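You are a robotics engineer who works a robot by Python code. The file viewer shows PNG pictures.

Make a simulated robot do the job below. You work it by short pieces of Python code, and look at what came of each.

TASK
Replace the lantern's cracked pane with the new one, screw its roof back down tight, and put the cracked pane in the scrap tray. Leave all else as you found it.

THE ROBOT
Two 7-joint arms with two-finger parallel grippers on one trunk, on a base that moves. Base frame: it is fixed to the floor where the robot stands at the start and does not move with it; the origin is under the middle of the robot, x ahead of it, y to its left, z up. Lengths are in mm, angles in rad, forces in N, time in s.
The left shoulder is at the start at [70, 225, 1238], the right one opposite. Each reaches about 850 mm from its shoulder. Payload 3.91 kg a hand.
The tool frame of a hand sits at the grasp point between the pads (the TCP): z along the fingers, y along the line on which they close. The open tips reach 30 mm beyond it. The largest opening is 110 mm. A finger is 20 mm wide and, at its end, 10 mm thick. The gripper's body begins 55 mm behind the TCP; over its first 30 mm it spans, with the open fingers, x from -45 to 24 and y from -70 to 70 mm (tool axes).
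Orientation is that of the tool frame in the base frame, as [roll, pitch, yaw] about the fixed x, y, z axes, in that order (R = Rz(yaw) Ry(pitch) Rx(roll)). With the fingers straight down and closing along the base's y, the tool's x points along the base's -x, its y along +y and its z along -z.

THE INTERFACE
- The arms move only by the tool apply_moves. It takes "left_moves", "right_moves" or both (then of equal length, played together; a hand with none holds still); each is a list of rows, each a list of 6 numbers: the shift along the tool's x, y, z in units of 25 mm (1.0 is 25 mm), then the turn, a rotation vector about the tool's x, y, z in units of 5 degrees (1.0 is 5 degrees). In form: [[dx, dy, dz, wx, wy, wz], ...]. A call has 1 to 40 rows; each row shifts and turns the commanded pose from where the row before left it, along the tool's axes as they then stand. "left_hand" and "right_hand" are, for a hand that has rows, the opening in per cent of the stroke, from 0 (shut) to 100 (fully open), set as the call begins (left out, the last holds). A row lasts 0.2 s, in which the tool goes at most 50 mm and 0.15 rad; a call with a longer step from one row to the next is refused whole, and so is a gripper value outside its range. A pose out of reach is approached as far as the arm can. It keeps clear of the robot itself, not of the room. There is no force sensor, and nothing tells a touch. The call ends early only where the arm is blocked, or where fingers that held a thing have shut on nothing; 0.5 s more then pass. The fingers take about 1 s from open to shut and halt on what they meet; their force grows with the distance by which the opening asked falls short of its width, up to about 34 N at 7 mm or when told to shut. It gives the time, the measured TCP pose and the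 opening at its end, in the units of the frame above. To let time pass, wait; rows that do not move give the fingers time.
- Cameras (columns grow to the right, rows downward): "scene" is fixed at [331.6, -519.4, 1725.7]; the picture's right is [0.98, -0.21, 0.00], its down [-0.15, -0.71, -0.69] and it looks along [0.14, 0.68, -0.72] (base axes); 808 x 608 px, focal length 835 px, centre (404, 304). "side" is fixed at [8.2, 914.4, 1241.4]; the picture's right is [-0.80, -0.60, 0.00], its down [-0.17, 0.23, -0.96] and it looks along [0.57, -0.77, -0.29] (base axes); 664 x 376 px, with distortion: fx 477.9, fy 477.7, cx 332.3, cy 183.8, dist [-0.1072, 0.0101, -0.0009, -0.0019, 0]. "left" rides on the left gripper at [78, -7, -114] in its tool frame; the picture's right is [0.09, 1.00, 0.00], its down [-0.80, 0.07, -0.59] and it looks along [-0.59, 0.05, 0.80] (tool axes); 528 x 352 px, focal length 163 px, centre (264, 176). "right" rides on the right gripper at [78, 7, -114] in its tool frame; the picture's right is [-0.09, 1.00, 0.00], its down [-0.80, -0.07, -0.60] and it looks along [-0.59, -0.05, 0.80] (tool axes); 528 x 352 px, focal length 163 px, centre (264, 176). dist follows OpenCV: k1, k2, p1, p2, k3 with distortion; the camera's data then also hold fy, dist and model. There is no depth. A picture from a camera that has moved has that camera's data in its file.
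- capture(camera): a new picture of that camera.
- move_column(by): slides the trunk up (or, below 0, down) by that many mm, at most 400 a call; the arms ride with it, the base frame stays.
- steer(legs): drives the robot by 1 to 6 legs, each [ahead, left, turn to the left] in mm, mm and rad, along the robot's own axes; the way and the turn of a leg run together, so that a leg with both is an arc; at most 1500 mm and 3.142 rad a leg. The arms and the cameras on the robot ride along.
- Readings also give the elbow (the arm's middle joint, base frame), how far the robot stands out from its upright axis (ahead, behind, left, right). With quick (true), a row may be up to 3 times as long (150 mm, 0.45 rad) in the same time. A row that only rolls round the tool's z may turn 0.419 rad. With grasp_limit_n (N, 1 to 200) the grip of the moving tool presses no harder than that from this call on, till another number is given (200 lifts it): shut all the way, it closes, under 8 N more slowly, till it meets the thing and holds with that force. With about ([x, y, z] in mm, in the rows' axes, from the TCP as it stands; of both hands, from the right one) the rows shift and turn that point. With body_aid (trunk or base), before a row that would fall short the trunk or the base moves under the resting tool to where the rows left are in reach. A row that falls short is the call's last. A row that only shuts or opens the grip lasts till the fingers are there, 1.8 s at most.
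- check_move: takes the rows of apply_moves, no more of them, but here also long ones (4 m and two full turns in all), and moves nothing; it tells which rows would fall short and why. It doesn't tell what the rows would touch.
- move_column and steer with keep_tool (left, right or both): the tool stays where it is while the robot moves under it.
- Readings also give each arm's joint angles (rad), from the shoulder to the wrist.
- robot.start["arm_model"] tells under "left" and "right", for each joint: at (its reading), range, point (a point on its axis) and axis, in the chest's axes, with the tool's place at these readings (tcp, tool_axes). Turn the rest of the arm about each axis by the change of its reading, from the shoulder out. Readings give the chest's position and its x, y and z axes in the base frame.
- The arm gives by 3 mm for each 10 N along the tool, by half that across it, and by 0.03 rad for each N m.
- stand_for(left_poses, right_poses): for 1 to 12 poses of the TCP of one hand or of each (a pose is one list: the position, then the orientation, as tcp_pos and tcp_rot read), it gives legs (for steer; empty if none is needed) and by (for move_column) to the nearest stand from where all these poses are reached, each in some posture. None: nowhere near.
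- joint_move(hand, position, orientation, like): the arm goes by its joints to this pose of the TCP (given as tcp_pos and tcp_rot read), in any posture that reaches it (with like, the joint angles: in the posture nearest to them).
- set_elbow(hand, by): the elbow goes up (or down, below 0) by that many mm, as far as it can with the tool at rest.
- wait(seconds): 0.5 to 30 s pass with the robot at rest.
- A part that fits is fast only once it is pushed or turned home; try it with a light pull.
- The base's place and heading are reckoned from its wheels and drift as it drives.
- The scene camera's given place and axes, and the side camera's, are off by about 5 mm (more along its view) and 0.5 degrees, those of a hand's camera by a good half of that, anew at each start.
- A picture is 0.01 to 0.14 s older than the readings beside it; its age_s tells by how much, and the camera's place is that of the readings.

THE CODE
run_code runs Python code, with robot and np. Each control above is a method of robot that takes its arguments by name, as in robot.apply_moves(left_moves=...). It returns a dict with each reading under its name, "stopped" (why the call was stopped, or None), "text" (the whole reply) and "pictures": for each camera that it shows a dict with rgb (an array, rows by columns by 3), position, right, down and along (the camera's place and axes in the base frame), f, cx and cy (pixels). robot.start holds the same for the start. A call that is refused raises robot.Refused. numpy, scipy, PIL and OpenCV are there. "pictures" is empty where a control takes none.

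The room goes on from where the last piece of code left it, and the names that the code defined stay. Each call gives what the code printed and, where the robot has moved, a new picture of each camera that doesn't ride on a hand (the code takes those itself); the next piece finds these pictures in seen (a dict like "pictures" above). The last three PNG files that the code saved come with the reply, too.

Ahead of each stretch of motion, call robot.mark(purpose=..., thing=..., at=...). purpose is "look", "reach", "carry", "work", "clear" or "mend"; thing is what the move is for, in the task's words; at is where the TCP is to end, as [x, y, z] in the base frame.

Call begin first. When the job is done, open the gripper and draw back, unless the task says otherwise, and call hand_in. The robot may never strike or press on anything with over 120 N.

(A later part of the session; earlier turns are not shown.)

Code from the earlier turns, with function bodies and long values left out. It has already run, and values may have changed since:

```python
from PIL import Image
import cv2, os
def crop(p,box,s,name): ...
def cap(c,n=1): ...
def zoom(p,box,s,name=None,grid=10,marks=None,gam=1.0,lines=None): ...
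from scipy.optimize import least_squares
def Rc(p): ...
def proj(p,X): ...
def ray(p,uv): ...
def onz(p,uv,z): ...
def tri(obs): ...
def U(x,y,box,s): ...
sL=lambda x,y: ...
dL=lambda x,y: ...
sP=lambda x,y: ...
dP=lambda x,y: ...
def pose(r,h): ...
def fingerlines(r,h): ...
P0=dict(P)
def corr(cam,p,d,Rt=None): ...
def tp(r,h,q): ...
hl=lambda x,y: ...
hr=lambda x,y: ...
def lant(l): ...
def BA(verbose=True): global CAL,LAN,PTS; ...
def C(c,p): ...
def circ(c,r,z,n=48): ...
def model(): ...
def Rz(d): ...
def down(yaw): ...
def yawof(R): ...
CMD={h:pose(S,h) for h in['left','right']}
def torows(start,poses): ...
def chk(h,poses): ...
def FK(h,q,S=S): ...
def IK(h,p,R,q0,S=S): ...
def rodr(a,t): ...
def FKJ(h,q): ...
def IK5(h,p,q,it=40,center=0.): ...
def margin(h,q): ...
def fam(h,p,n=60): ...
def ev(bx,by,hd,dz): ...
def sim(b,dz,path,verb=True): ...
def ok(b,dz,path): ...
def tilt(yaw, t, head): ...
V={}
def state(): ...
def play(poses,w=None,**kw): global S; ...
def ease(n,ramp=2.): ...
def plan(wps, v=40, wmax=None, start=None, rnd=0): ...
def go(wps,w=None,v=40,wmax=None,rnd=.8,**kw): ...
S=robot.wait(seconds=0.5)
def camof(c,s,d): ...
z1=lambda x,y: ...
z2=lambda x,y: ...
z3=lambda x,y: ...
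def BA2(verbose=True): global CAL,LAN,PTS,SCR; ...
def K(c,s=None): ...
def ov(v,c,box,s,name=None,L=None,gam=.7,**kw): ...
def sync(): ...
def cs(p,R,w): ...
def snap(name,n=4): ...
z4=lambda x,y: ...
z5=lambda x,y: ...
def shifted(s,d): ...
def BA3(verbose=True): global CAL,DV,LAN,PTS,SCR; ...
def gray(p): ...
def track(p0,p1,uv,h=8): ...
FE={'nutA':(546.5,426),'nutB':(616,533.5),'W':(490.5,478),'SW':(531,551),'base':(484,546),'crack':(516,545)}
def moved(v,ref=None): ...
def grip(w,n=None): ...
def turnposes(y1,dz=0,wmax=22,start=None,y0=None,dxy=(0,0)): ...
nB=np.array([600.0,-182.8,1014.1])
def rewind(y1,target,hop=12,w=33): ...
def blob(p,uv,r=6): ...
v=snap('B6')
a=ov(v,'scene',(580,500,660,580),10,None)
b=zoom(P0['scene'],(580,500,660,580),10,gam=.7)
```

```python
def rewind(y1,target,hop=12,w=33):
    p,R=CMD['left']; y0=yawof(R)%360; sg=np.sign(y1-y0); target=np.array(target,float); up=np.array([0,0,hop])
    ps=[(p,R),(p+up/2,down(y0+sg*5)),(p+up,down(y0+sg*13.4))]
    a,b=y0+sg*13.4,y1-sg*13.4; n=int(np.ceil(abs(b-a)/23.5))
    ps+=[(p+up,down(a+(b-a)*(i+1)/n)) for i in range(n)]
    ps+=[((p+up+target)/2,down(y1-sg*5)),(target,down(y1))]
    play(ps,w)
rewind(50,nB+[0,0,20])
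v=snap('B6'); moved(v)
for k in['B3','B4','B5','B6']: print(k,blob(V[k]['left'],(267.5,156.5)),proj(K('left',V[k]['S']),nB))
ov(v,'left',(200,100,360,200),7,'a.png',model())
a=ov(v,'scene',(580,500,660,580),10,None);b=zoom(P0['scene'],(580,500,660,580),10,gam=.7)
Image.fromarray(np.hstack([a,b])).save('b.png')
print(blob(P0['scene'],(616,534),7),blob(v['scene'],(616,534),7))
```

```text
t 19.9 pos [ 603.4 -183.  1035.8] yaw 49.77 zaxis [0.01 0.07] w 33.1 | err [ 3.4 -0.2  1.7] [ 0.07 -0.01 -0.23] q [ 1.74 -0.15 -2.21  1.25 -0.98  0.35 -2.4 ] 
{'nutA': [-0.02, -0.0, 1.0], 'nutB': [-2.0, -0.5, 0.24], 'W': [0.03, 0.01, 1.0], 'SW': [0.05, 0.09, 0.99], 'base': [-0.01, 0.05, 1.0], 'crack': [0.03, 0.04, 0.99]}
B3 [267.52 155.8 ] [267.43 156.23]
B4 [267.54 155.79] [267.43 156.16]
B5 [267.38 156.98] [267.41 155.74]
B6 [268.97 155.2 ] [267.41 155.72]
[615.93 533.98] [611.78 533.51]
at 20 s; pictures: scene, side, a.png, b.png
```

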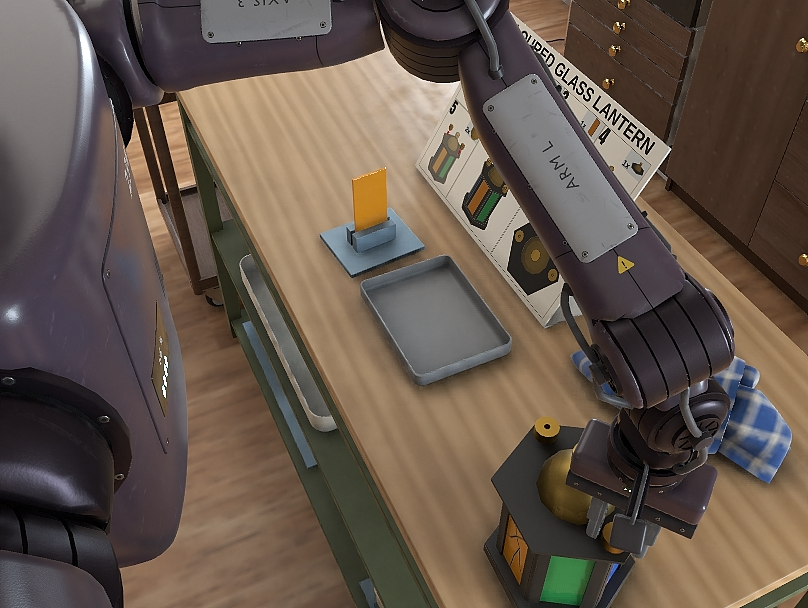

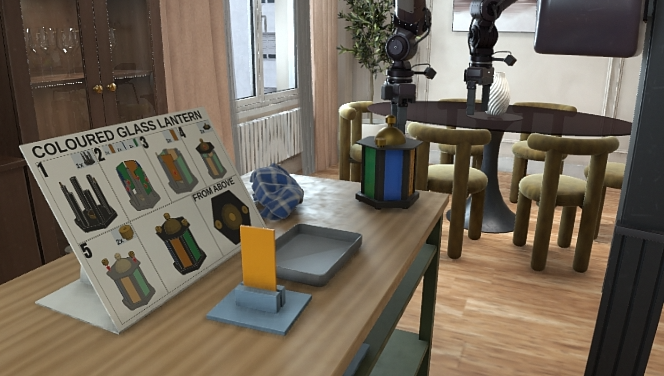

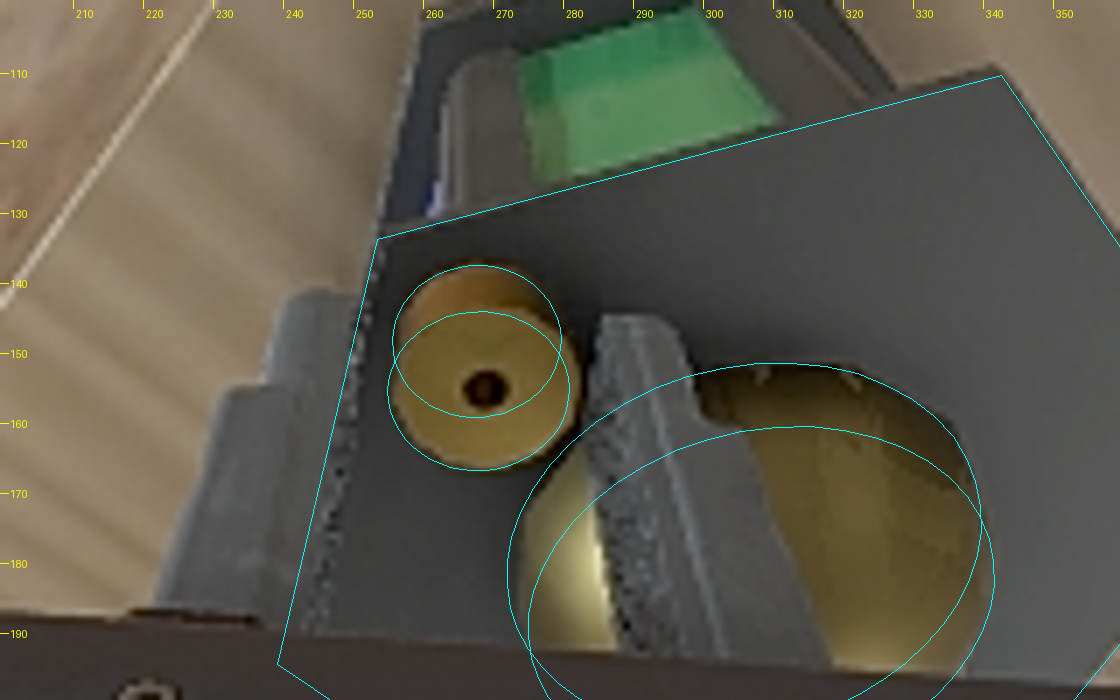

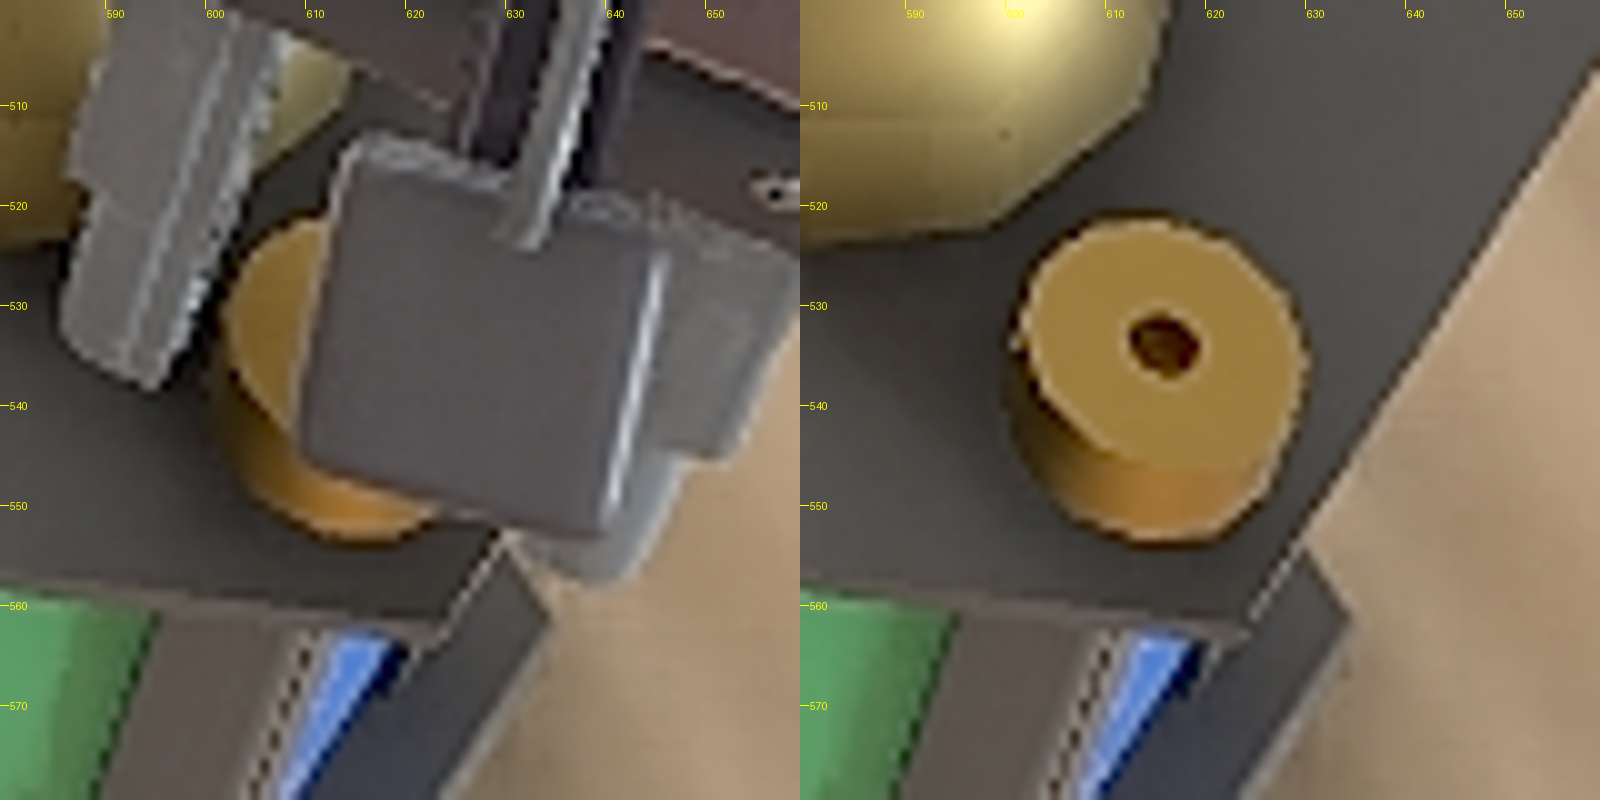

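```python
def toolpt(uv,z):
    s=cs([0,0,0],np.eye(3),0); return onz(K('left',s),uv,z)
def nutoff(p,z=19):
    uv=blob(p,(267.5,156),7); uv=blob(p,uv,6); return toolpt(uv,z)
def stroke(y1,dz,z=19,n=30,wmax=22):
    o=nutoff(cap('left',2),z); print('nut in tool',o); assert np.abs(o[:2]).max()<4
    p,R=CMD['left']; q=p+R@np.array([o[0],o[1],0])
    if np.hypot(*o[:2])>.5: play([(q,R)])
    play([CMD['left']]+turnposes(y1,dz,wmax),0,grasp_limit_n=n)
stroke(325,2.2)
v=snap('B7'); moved(v)
def rel(a,b,pts):
    for k,uv in pts.items(): print(k,track(V[a]['left'],V[b]['left'],uv,7),end='; ')
    print('nut',blob(V[b]['left'],(267.5,156.5))-blob(V[a]['left'],(267.5,156.5)))
FB={'roofE':(321,178),'knob':(335,145),'knob2':(330,113),'dome':(305,148)}
rel('B5','B7',FB)
a=ov(V['B5'],'left',(200,60,380,200),5,None);b=ov(v,'left',(200,60,380,200),5,None)
Image.fromarray(np.hstack([a,b])).save('a.png')
```

```text
nut in tool [ 1.26  1.34 19.  ]
t 20.3 pos [ 600.4 -184.2 1036.6] yaw 49.88 zaxis [0.01 0.07] w 33.1 | err [ 2.24 -1.3   2.5 ] [ 0.07 -0.01 -0.12] q [ 1.74 -0.15 -2.21  1.26 -0.98  0.34 -2.39] 
t 24.4 pos [ 600.5 -183.1 1036. ] yaw 325.30 zaxis [-0.04  0.14] w 25.0 | err [ 2.34 -0.2  -0.3 ] [0.14 0.04 0.3 ] q [ 1.56 -0.07 -1.93  1.19 -1.24  0.12  2.23] 
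{'nutA': [-13.73, -5.5, 0.15], 'nutB': [-5.68, -4.35, 0.39], 'W': [0.04, 0.05, 1.0], 'SW': [0.1, 0.17, 0.98], 'base': [0.02, 0.07, 0.99], 'crack': [0.05, 0.12, 0.98]}
roofE [-0.66 -0.59  0.98]; knob [-0.41 -0.79  0.98]; knob2 [-0.69 -0.24  0.97]; dome [-0.44 -0.68  0.99]; nut [-0.11 -0.25]
at 24 s; pictures: scene, side, a.png
```

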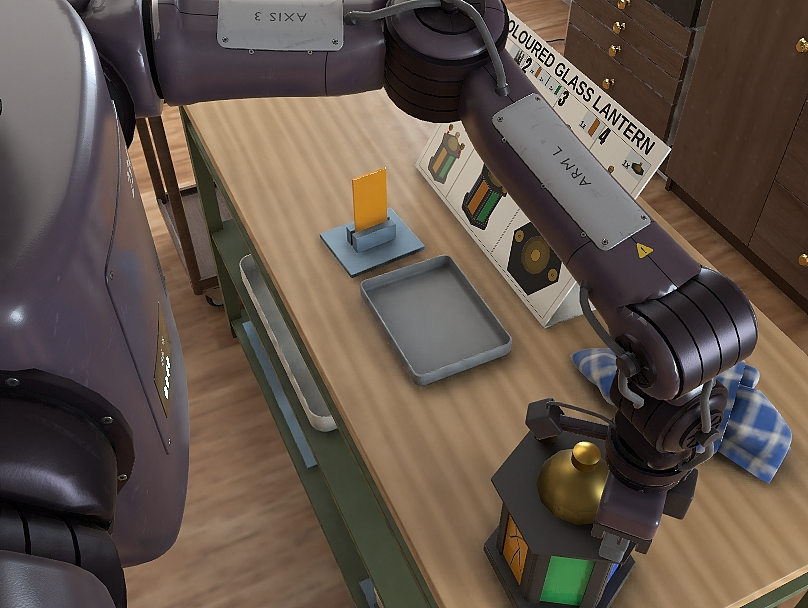

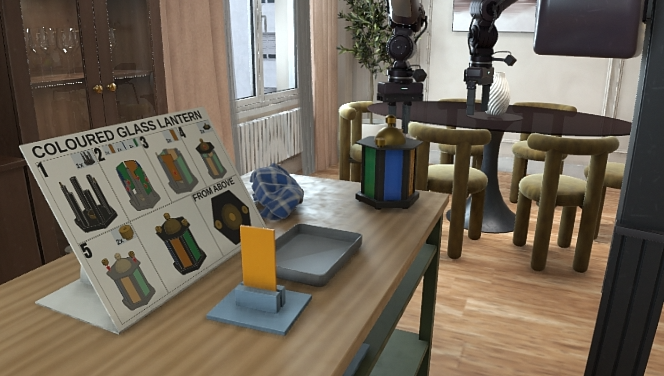

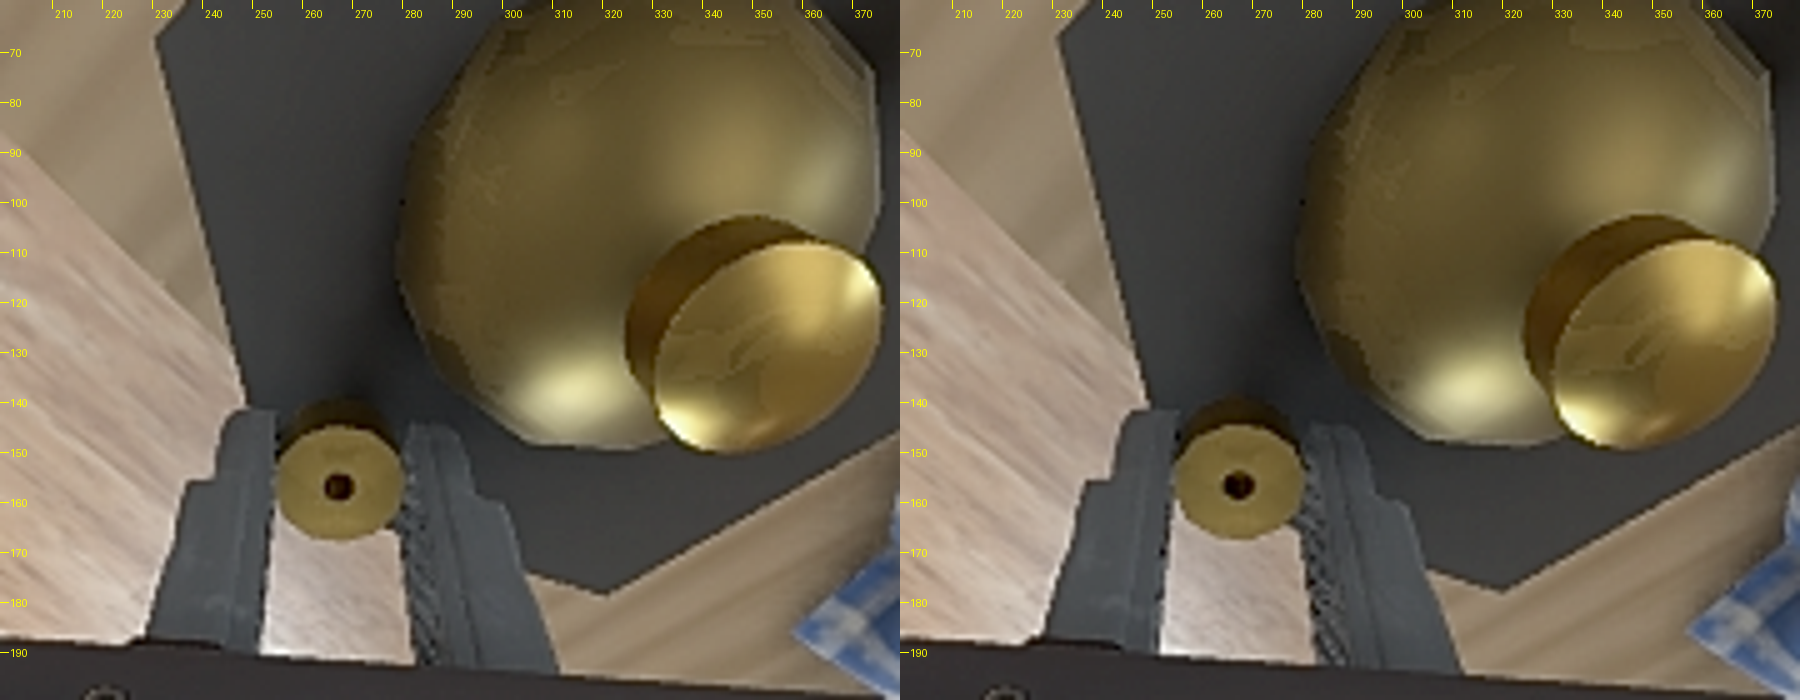

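```python
def relpose(va,vb,feats,cam='left'):
    # feats: (uv, z) of fixed features in view va; returns the hand's state in vb, taking va's commanded pose as true
    ka=K(cam,va['S']); X=[];uvb=[]
    for uv,z in feats:
        t=track(va[cam],vb[cam],uv,7)
        if t[2]>.85: X.append(onz(ka,uv,z)); uvb.append(np.array(uv)+t[:2])
    X=np.array(X); uvb=np.array(uvb)
    f=lambda d:np.r_[((proj(K(cam,shifted(va['S'],d)),X)-uvb)/.08).ravel(),d[3:]/[.002,.002,.006],d[:3]/20]
    s=least_squares(f,np.zeros(6),x_scale=[1,1,1,.01,.01,.01]); return shifted(va['S'],s.x),s.x,len(X),np.abs(s.fun[:-6]).max()*.08
def nutz(v,s,n):
    uv=blob(v['left'],(267.5,156.5),7); uv=blob(v['left'],uv); k=K('left',s)
    return least_squares(lambda z:proj(k,[n[0],n[1],z[0]])-uv,[n[2]]).x[0]
FBz=[((321,178),994),((335,145),1058),((330,113),1045),((305,148),1005),((231,67),994),((372,115),1058),((374,75),1000),((240,105),994),((350,163),994)]
def rise(ref,v,feats,n):
    s,d,m,e=relpose(ref,v,feats); r=nutz(v,s,n)-nutz(ref,ref['S'],n)
    print('hand shift',d[:3],np.degrees(d[3:]),m,'%.2f'%e,'nut rise %.2f'%r); return r
rise(V['B5'],V['B7'],FBz,nB)
grip(33); v=snap('B7o'); rise(V['B5'],v,FBz,nB); print(nutoff(v['left']))
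def rewind(y1,target,hop=12,w=33):
    p,R=CMD['left']; y0=yawof(R)%360; sg=np.sign(y1-y0); target=np.array(target,float); up=np.array([0,0,hop])
    ps=([(p,R)] if w else [])+[(p+up/2,down(y0+sg*5)),(p+up,down(y0+sg*13.4))]
    a,b=y0+sg*13.4,y1-sg*13.4; n=int(np.ceil(abs(b-a)/23.5))
    ps+=[(p+up,down(a+(b-a)*(i+1)/n)) for i in range(n)]
    ps+=[((p+up+target)/2,down(y1-sg*5)),(target,down(y1))]
    play(ps,w)
rewind(50,CMD['left'][0]+[0,0,-2.2],w=None)
stroke(325,2.3)
v=snap('B8'); moved(v); rise(V['B5'],v,FBz,nB)
```

```text
hand shift [1.04 0.48 0.81] [1.02 0.07 1.56] 9 5.71 nut rise 1.33
t 25.6 pos [ 600.1 -183.8 1036.7] yaw 325.02 zaxis [-0.11  0.04] w 32.9 | err [ 1.94 -0.9   0.4 ] [0.04 0.11 0.02] q [ 1.56 -0.07 -1.92  1.18 -1.24  0.12  2.22] 
hand shift [ 0.06 -0.77  2.77] [ 0.25 -0.11  0.55] 9 1.97 nut rise 1.26
[ 0.57  0.88 19.  ]
t 29.2 pos [ 599.6 -184.2 1035.4] yaw 50.11 zaxis [-0.09  0.3 ] w 32.9 | err [ 1.44 -1.3   1.3 ] [0.3  0.09 0.11] q [ 1.75 -0.16 -2.23  1.27 -0.95  0.36 -2.36] 
nut in tool [-2.   -0.68 19.  ]
t 29.7 pos [ 601.8 -183.  1036.5] yaw 50.23 zaxis [-0.09  0.3 ] w 32.9 | err [ 1.83 -1.2   2.4 ] [0.3  0.09 0.23] q [ 1.75 -0.16 -2.23  1.26 -0.95  0.36 -2.37] 
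t 33.7 pos [ 603.3 -183.2 1037.1] yaw 325.30 zaxis [ 0.29 -0.38] w 25.0 | err [ 3.33 -1.4   0.7 ] [-0.38 -0.29  0.3 ] q [ 1.57 -0.06 -1.94  1.2  -1.21  0.13  2.24] 
{'nutA': [-9.77, -5.8, 0.0], 'nutB': [-2.58, -5.7, 0.36], 'W': [0.69, 0.44, 0.95], 'SW': [1.57, 0.24, 0.95], 'base': [0.74, 1.03, 0.97], 'crack': [1.16, 0.65, 0.86]}
hand shift [ 0.28 -1.01  2.14] [-0.85 -0.53 -1.34] 9 4.19 nut rise 1.32
at 34 s; pictures: scene, side
```

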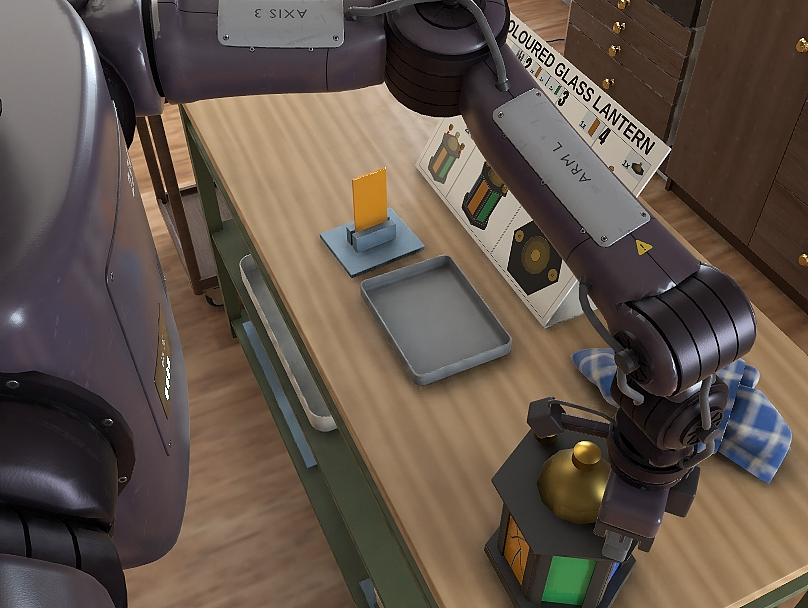

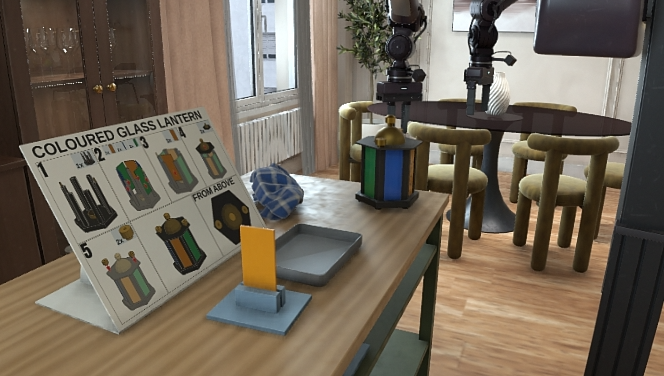

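```python
for k in['B7','B7o','B8']:
    print(k,[track(V['B5']['left'],V[k]['left'],uv,7).round(2).tolist() for uv,z in FBz],blob(V[k]['left'],(267.5,156.5)))
FBz=FBz[:7]
for k in['B7','B7o','B8']: rise(V['B5'],V[k],FBz,nB)
for k in['B7','B7o','B8']: print(k,[track(V['B5']['scene'],V[k]['scene'],uv,7).round(2).tolist() for uv in[(595,520),(646,550),(652,535)]])
Image.fromarray(np.vstack([np.hstack([ov(V[k],'left',(200,60,380,200),5,None) for k in r]) for r in(['B5','B7'],['B7o','B8'])])).save('a.png')
```

```text
B7 [[-0.66, -0.59, 0.98], [-0.41, -0.79, 0.98], [-0.69, -0.24, 0.97], [-0.44, -0.68, 0.99], [0.5, -0.22, 0.98], [-0.95, -0.37, 0.99], [-0.94, 0.29, 0.99], [0.03, -1.39, 1.0], [-8.9, 3.98, 1.0]] [267.27 156.73]
B7o [[0.13, -1.63, 0.97], [0.4, -2.0, 0.98], [-0.2, -1.31, 0.95], [0.96, -1.41, 0.99], [1.78, -0.35, 0.99], [-0.75, -1.47, 0.99], [-0.78, -0.61, 0.98], [1.1, -2.45, 0.99], [-3.08, 0.04, 1.0]] [268.4  155.78]
B8 [[0.14, -2.38, 0.98], [-0.57, -3.11, 0.98], [-0.71, -3.13, 0.95], [-0.48, -2.64, 0.99], [-0.54, -2.08, 0.98], [-0.61, -3.07, 0.99], [-0.22, -3.22, 0.98], [-0.08, -1.26, 0.99], [5.92, -5.96, 1.0]] [267.47 155.62]
hand shift [-0.02 -0.01  1.35] [ 0.11 -0.09  0.22] 7 0.26 nut rise 0.86
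hand shift [-0.61 -0.99  2.97] [ 0.01 -0.13 -0.09] 7 0.45 nut rise 0.67
hand shift [ 1.14 -0.64  1.71] [-0.21 -0.41 -0.34] 7 0.35 nut rise 1.64
B7 [[-0.01, -1.21, 0.38], [0.78, -0.27, 0.99], [0.75, -0.28, 0.98]]
B7o [[0.56, -0.41, 0.66], [0.85, -0.38, 0.99], [0.79, -0.23, 0.98]]
B8 [[2.83, -1.38, 0.78], [3.29, -2.02, 0.98], [3.15, -2.17, 0.98]]
at 34 s; pictures: a.png
```

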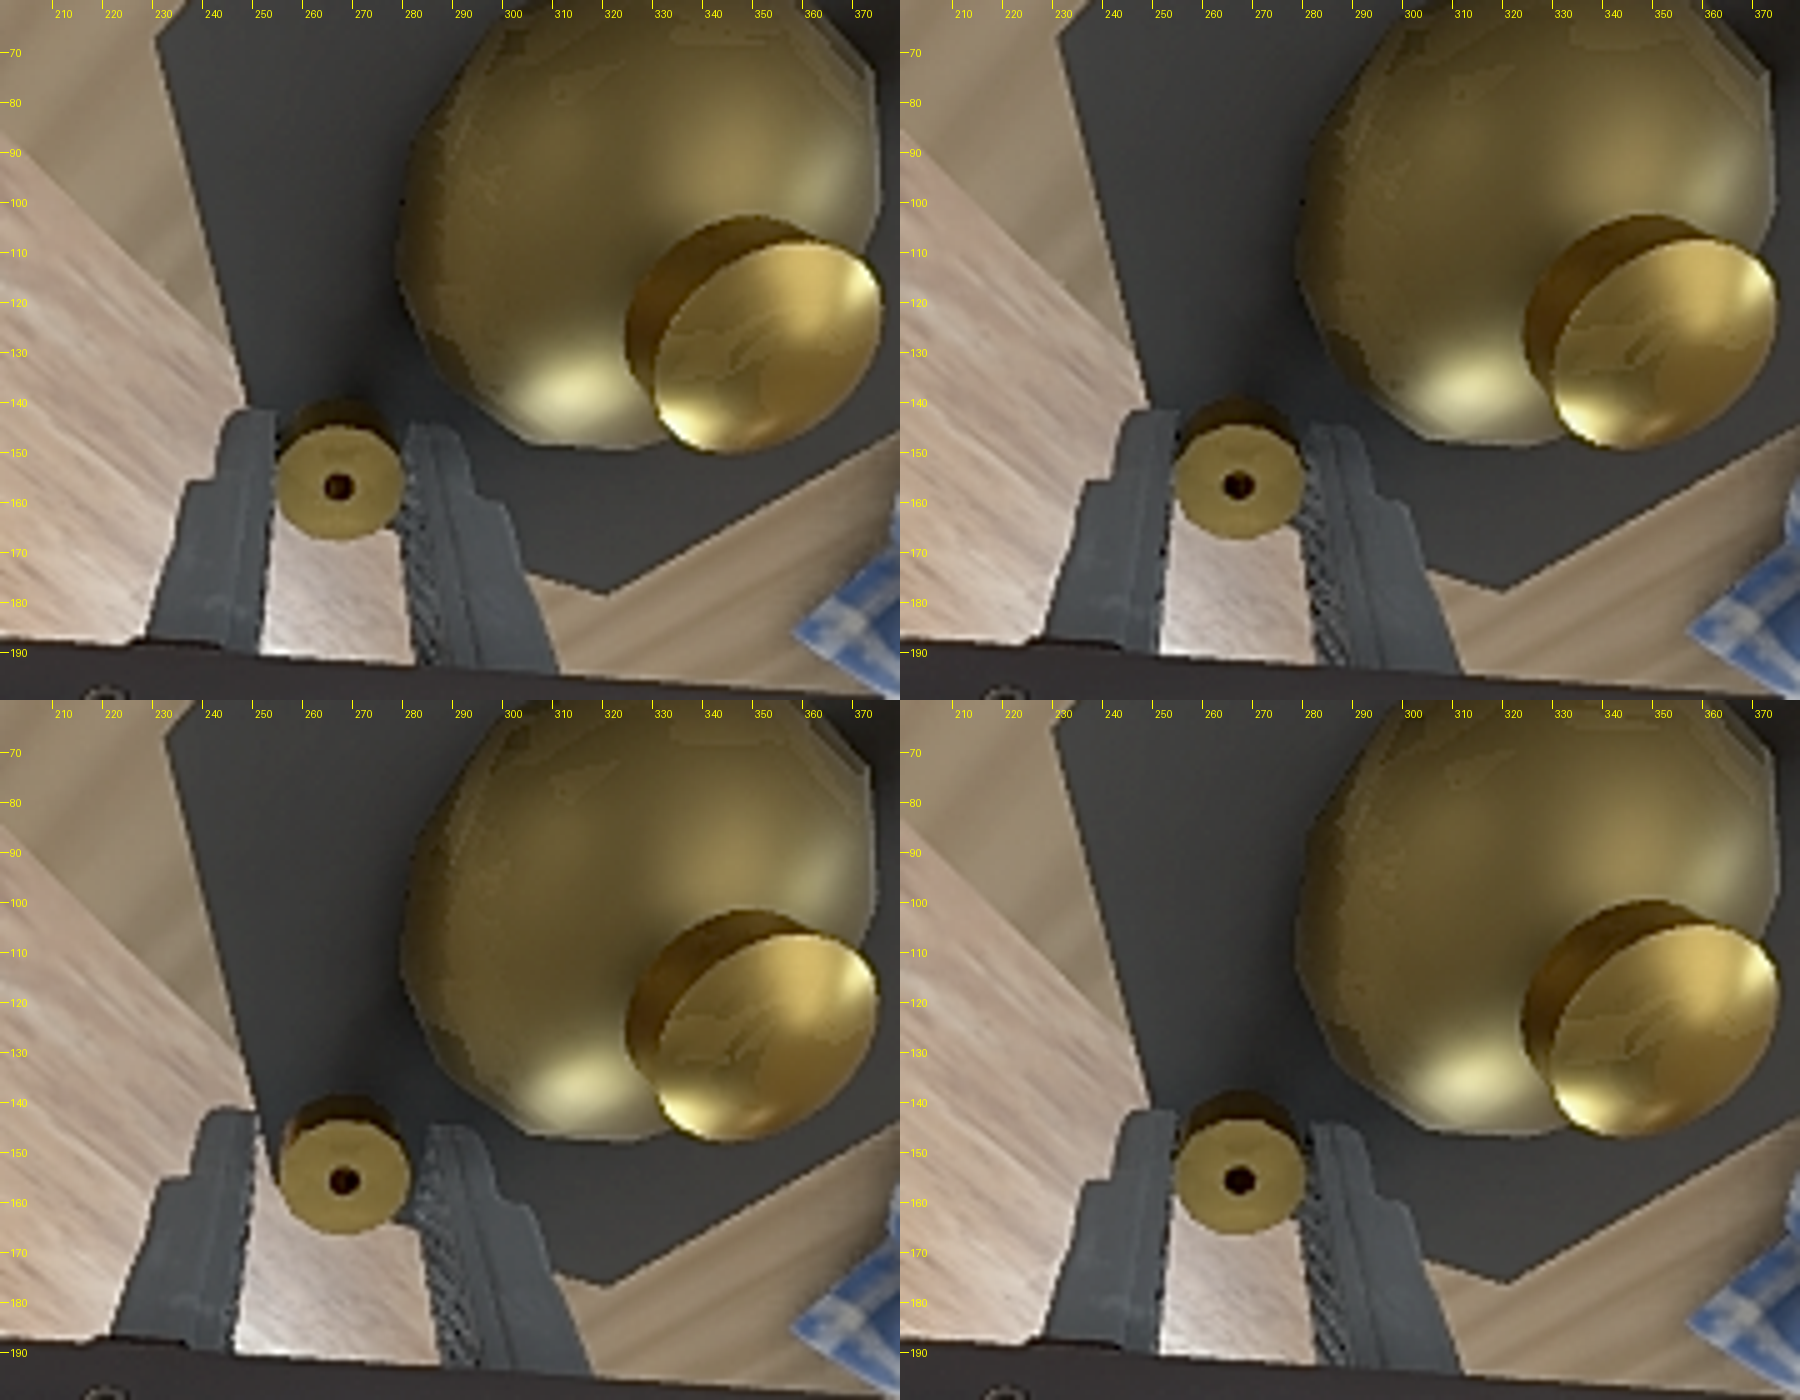

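```python
LF={'nutA':((546.5,426),1014),'W':((490.5,478),994),'SW':((531,551),994),'base':((484,546),862),'crack':((516,545),925),'green':((539,599),864),'baseS':((633,561),862),'or':((519,583),864),'or2':((502,553),864)}
LAN0=LAN.copy(); LD=np.zeros(3)
def lmove(X,d=None):
    d=LD if d is None else d; c=np.array([LAN0[0],LAN0[1],0]); return (np.asarray(X,float)-c)@Rz(d[2]).T+c+[d[0],d[1],0]
def pad(p): return {'rgb':np.pad(p['rgb'],((0,30),(0,0),(0,0)),mode='edge')}
def lpose(v,keys=None,ref=None):
    global LD
    k=K('scene');X=[];uv=[];used=[]
    for nm in keys or LF:
        u,z=LF[nm]; t=track(pad(P0['scene']),pad(v['scene']),u,7)
        if t[2]>.84: X.append(onz(k,u,z)); uv.append(np.array(u)+t[:2]); used.append(nm)
    s=least_squares(lambda d:(proj(k,lmove(np.array(X),d))-np.array(uv)).ravel(),LD,loss='cauchy',f_scale=.3)
    LD=s.x; print('lantern',LD,used,np.abs(s.fun).reshape(-1,2).max(1)); return LD
def cycle(n0,zrise,y0,y1,dz,n=30):
    rewind(y0,lmove(n0)+[0,0,19+zrise])
    v=snap('tmp',2); lpose(v); o=nutoff(v['left']); print('nut in tool',o); assert np.abs(o[:2]).max()<4.5
    p,R=CMD['left']; dxy=np.zeros(3)
    if np.hypot(*o[:2])>2.2: play([(p+R@np.array([o[0],o[1],0])*.8,R)])
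    dxy=lmove(n0)-CMD['left'][0]; dxy[2]=0; dxy*=min(1,1.5/max(1e-6,np.linalg.norm(dxy)))
    play([CMD['left']]+turnposes(y1,dz,dxy=dxy),0,grasp_limit_n=n)
    v=snap('end'); return v
nB0=nB.copy(); turnsB=(270+275+275)/360
for i in range(2):
    v=cycle(nB0,turnsB,50,325,2.2); turnsB+=275/360; lpose(v)
    r=rise(V['B5'],v,FBz,nB0)+.75; print('turns',turnsB,'rise',r)
    if abs(r-turnsB)>.6: break
ov(v,'left',(200,60,380,200),6,'a.png')
```

```text
t 37.8 pos [ 602.3 -183.8 1037.6] yaw 49.88 zaxis [0.   0.15] w 32.7 | err [ 2.3  -1.    2.22] [ 0.15 -0.   -0.12] q [ 1.75 -0.15 -2.21  1.26 -0.98  0.35 -2.39] 
lantern [ 0.71 -0.3   0.57] ['nutA', 'W', 'SW', 'base', 'crack', 'green', 'baseS', 'or', 'or2'] [ 0.09  0.07  0.2   0.1   0.13  0.15 10.81  0.32  0.08]
nut in tool [-0.25 -0.29 19.  ]
t 41.8 pos [ 601.7 -183.  1039.2] yaw 325.13 zaxis [-0.41  0.11] w 24.1 | err [ 0.34 -0.02  1.62] [0.11 0.41 0.13] q [ 1.57 -0.08 -1.93  1.17 -1.24  0.14  2.22] 
lantern [ 0.78 -0.58  0.34] ['W', 'SW', 'base', 'crack', 'green', 'baseS', 'or', 'or2'] [0.23 0.13 0.13 0.12 0.28 0.26 0.22 0.09]
hand shift [-0.03  0.07  3.89] [ 0.23  0.14 -0.19] 7 0.43 nut rise 2.38
turns 3.0416666666666665 rise 3.132561466478819
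t 46.0 pos [ 601.9 -184.4 1039.7] yaw 49.94 zaxis [-0.03  0.1 ] w 33.0 | err [ 0.74 -1.09  3.56] [ 0.1   0.03 -0.06] q [ 1.76 -0.15 -2.22  1.26 -0.96  0.36 -2.38] 
lantern [ 0.72 -0.44  0.47] ['nutA', 'W', 'SW', 'base', 'crack', 'green', 'baseS', 'or', 'or2'] [0.23 0.11 0.12 0.04 0.16 0.23 0.74 0.3  0.11]
nut in tool [ 0.69  0.29 19.  ]
t 50.1 pos [ 602.  -184.6 1039.9] yaw 325.19 zaxis [-0.1   0.25] w 24.7 | err [ 0.74 -1.46  1.56] [0.25 0.1  0.19] q [ 1.58 -0.08 -1.95  1.18 -1.22  0.15  2.23] 
lantern [ 0.8  -0.62  0.32] ['W', 'SW', 'base', 'crack', 'green', 'baseS', 'or', 'or2'] [0.28 0.16 0.1  0.14 0.25 0.3  0.21 0.11]
hand shift [ 0.6  -0.35  4.67] [ 0.17 -0.11 -0.18] 7 0.50 nut rise 3.12
turns 3.8055555555555554 rise 3.8696184668980322
at 50 s; pictures: scene, side, a.png
```

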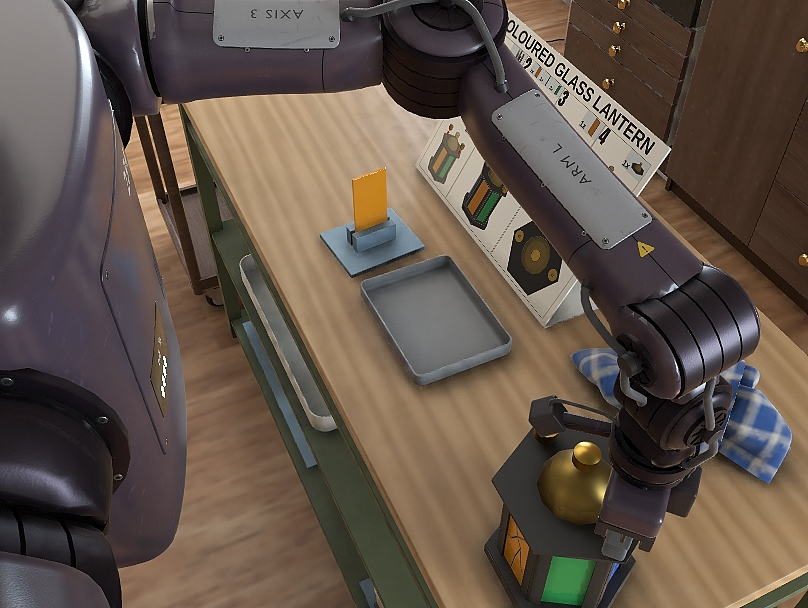

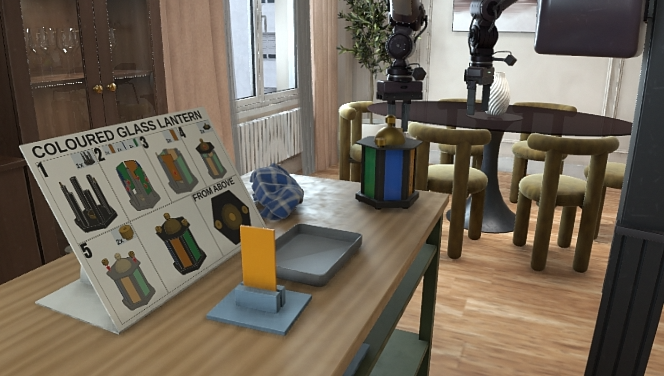

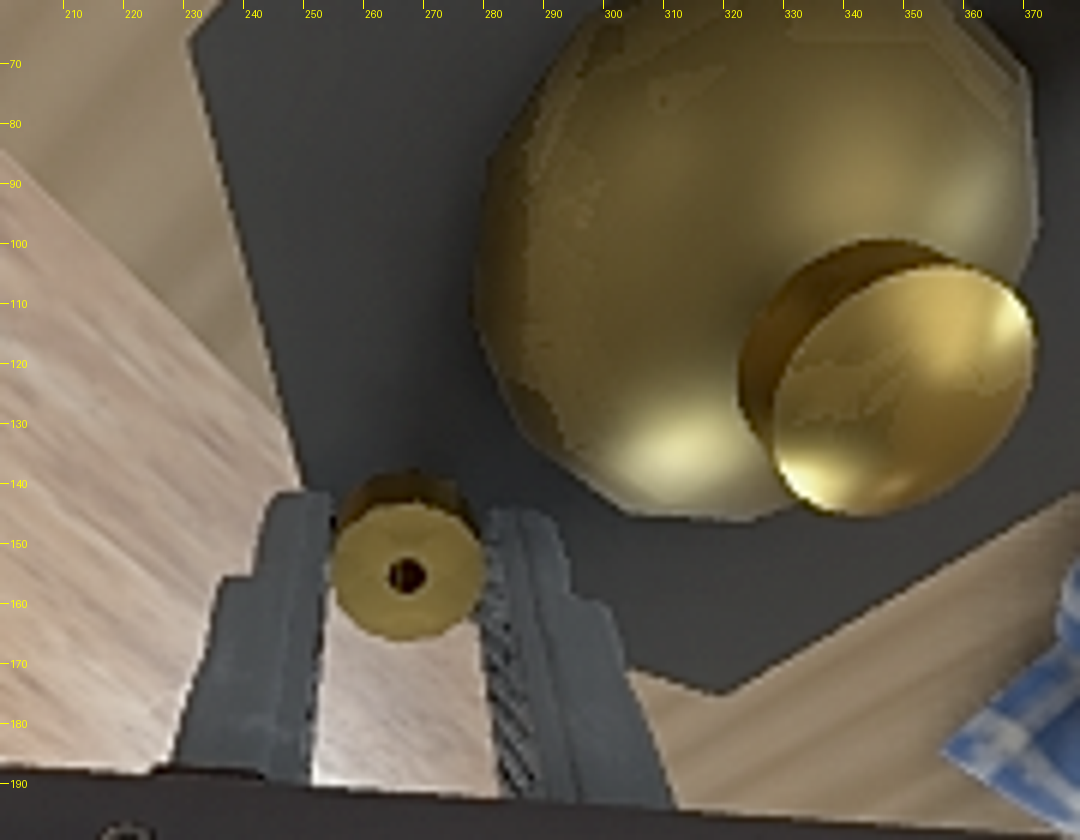

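```python
for i in range(3):
    v=cycle(nB0,turnsB-1.2,45,325,2.3); turnsB+=280/360; lpose(v)
    r=rise(V['B5'],v,FBz,nB0)+.75; print('turns',turnsB,'rise',r)
    if abs(r-turnsB)>.5: break
ov(v,'left',(200,60,380,200),6,'a.png')
```

```text
t 54.0 pos [ 603.9 -185.1 1035.6] yaw 44.90 zaxis [-0.1   0.19] w 32.6 | err [ 2.74 -1.75 -0.11] [ 0.19  0.1  -0.1 ] q [ 1.73 -0.15 -2.2   1.24 -0.99  0.35 -2.49] 
lantern [ 0.71 -0.3   0.58] ['nutA', 'W', 'SW', 'base', 'crack', 'green', 'baseS', 'or', 'or2'] [ 0.07  0.04  0.21  0.05  0.11  0.16 11.41  0.31  0.14]
nut in tool [-2.11  1.65 19.  ]
t 54.6 pos [ 602.5 -181.7 1036.9] yaw 44.90 zaxis [-0.15  0.23] w 32.6 | err [ 1.08 -0.48  1.19] [ 0.23  0.15 -0.1 ] q [ 1.74 -0.15 -2.2   1.25 -0.99  0.35 -2.48] 
t 58.9 pos [ 603.4 -183.4 1042. ] yaw 325.19 zaxis [-0.16 -0.14] w 24.8 | err [ 2.02 -0.68  3.99] [-0.14  0.16  0.19] q [ 1.56 -0.06 -1.91  1.17 -1.25  0.12  2.21] 
lantern [ 0.9  -0.73  0.49] ['W', 'SW', 'base', 'crack', 'green', 'baseS', 'or', 'or2'] [0.18 0.45 0.24 0.13 0.29 0.3  0.2  0.08]
hand shift [ 0.83 -0.61  6.68] [-0.06 -0.27 -0.37] 7 0.71 nut rise 8.33
turns 4.583333333333333 rise 9.084930333114244
at 59 s; pictures: scene, side, a.png
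```

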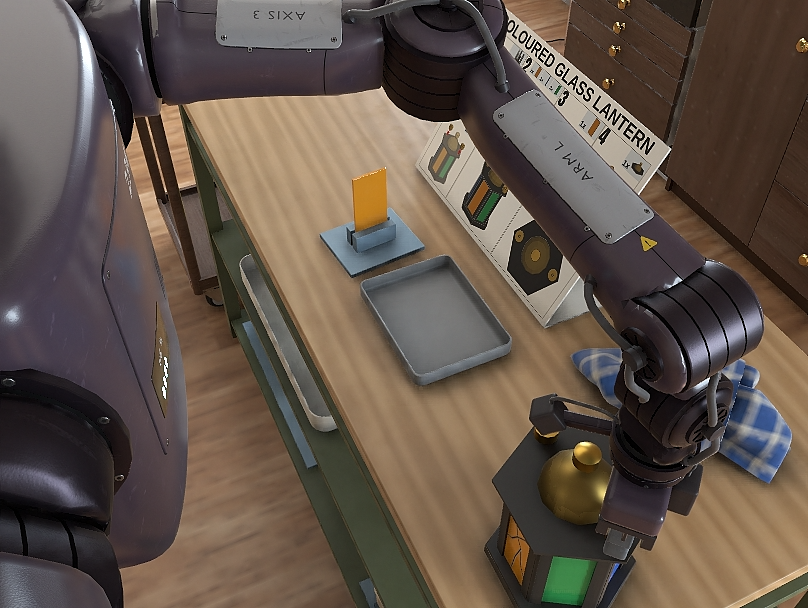

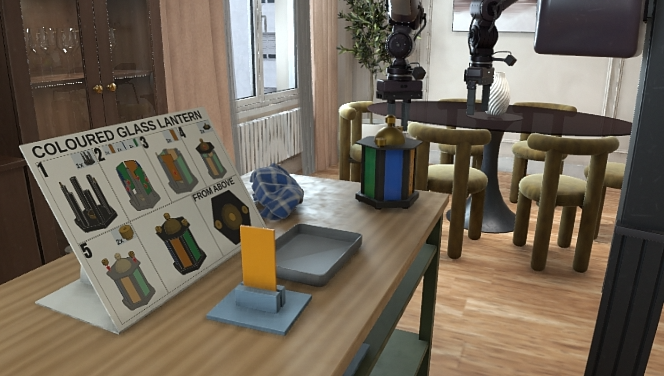

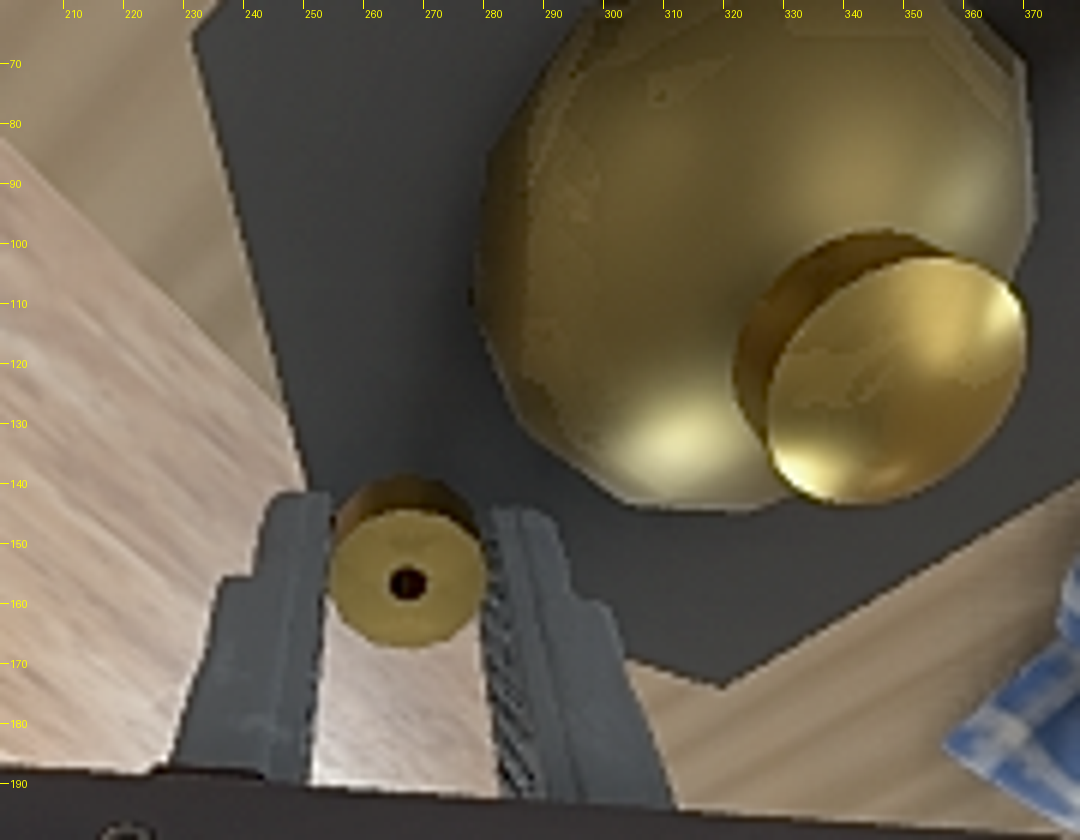

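```python
robot.mark(purpose='carry',thing="the first nut, to the table",at=[475,25,877])
p=CMD['left'][0]
go([(p+[0,0,6],325,3),(p+[0,0,30],325,12)])
v=snap('Bup'); lpose(v); print(blob(v['left'],(267.5,156.5)))
ov(v,'left',(200,60,380,200),6,'a.png')
ks=K('side')
for nm,uv in[('baseN top',dL(303,958)),('baseN bot',dL(303,1020)),('footN',dL(330,1046))]:
    X=PTS['roofN'] if nm!='footN' else PTS['roofN']+[0,-3,0]
    print(nm,least_squares(lambda z:proj(ks,[X[0],X[1],z[0]])[1]-uv[1],[850]).x)
for nm,k,uv in[('baseA','scene',sP(79,656)),('baseB','scene',sP(337,986)),('baseA','side',dP(540,725))]:
    X=PTS[nm]; print(nm,X,least_squares(lambda z:proj(K(k),[X[0],X[1],z[0]])[1]-uv[1],[850]).x)
```

```text
time_s: 60.4
left_tcp_pos: [603.3, -184.2, 1068.1]
left_tcp_rot: [-3.138, -0.002, 2.534]
left_width: 0.0
left_joint angles: [1.625, -0.059, -1.92, 1.211, -1.253, 0.173, 2.241]
left_elbow: [474.1, 63.7, 1414.7]
right_tcp_pos: [488.8, -460.9, 1069.9]
right_tcp_rot: [3.14, -0.003, -3.132]
right_width: 109.8
right_joint angles: [-0.796, 2.063, 0.347, 2.098, -0.965, 0.051, 2.393]
right_elbow: [302.9, -611.4, 1499.7]
left joints allow a turn about the tool's z of: [5.76, -0.873]
trunk travel left (down, up): [-903.0, 37.0]
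robot x, y, heading: [111.8, -126.5, 0.007]
stands out: [547.0, 265.0, 281.0, 570.0]
chest position: [112.7, -129.7, 1407.7]
chest axes: [[1.0, 0.0091, -0.0041], [-0.0091, 1.0, 0.002], [0.0041, -0.002, 1.0]]
stopped in row 5 (left hand): the held thing left the tool; the commanded pose is now the measured one
Traceback (most recent call last):
  File "code29", line 4, in <module>
    go([(p+[0,0,6],325,3),(p+[0,0,30],325,12)])
    ~~^^^^^^^^^^^^^^^^^^^^^^^^^^^^^^^^^^^^^^^^^
  File "code14", line 35, in go
    def go(wps,w=None,v=40,wmax=None,rnd=.8,**kw): play(plan(wps,v,wmax,rnd=rnd),w,**kw)
                                                   ~~~~^^^^^^^^^^^^^^^^^^^^^^^^^^^^^^^^^
  File "code14", line 18, in play
    print(S['text']); CMD['left']=pose(S,'left'); raise RuntimeError('stopped')
                                                  ^^^^^^^^^^^^^^^^^^^^^^^^^^^^^
RuntimeError: stopped
at 60 s; pictures: scene, side
```

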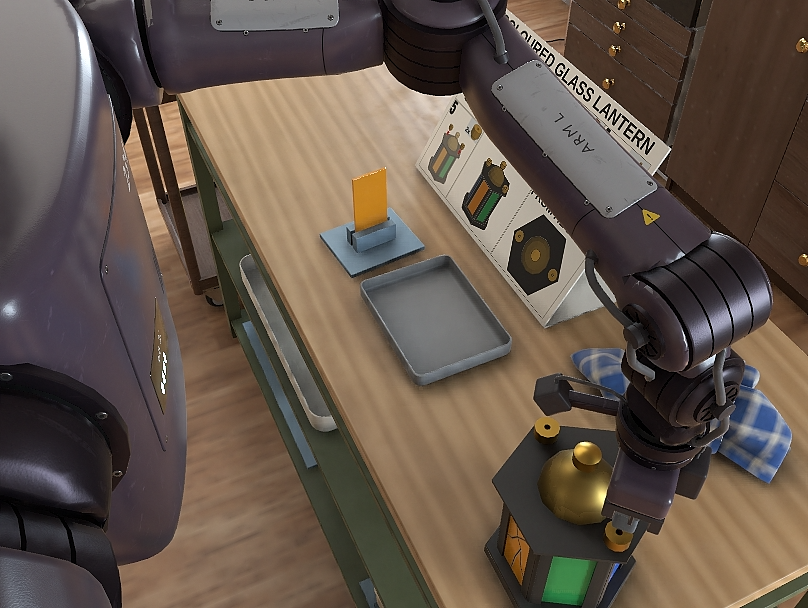

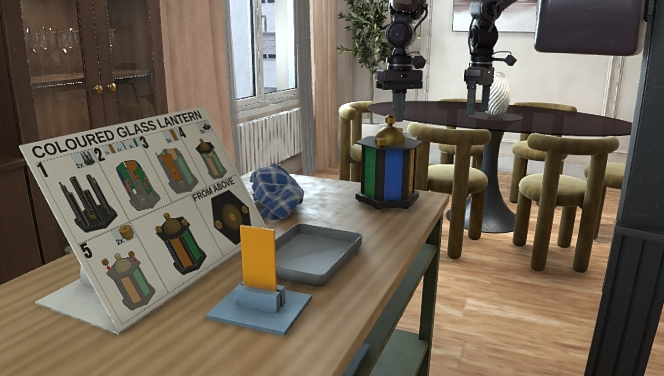

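```python
v=snap('Bslip',6); lpose(v)
uv=blob(v['scene'],(618,533),7); uv=blob(v['scene'],uv,7); print(uv)
n=lmove(PTS['nutB']); print([ (z,proj(K('scene'),n+[0,0,z])-proj(K('scene'),PTS['nutB'])+blob(P0['scene'],(616,534),7)) for z in(0,3,4,5,6,9)])
ov(v,'left',(200,60,380,200),6,'a.png')
a=ov(v,'scene',(580,500,660,580),10,None);b=zoom(P0['scene'],(580,500,660,580),10,gam=.7)
Image.fromarray(np.hstack([a,b])).save('b.png')
Image.fromarray(np.hstack([zoom(q,(370,105,425,160),10,gam=.7) for q in(P0['side'],V['end']['side'],v['side'])])).save('c.png')
```

```text
lantern [ 0.84 -0.51  0.66] ['nutA', 'W', 'SW', 'base', 'crack', 'green', 'baseS', 'or', 'or2'] [0.13 0.06 0.43 0.16 0.09 0.26 0.51 0.21 0.1 ]
[618.8  531.34]
[(0, array([617.68, 534.01])), (3, array([618.26, 532.44])), (4, array([618.46, 531.91])), (5, array([618.65, 531.38])), (6, array([618.85, 530.85])), (9, array([619.43, 529.26]))]
at 60 s; pictures: a.png, b.png, c.png
```

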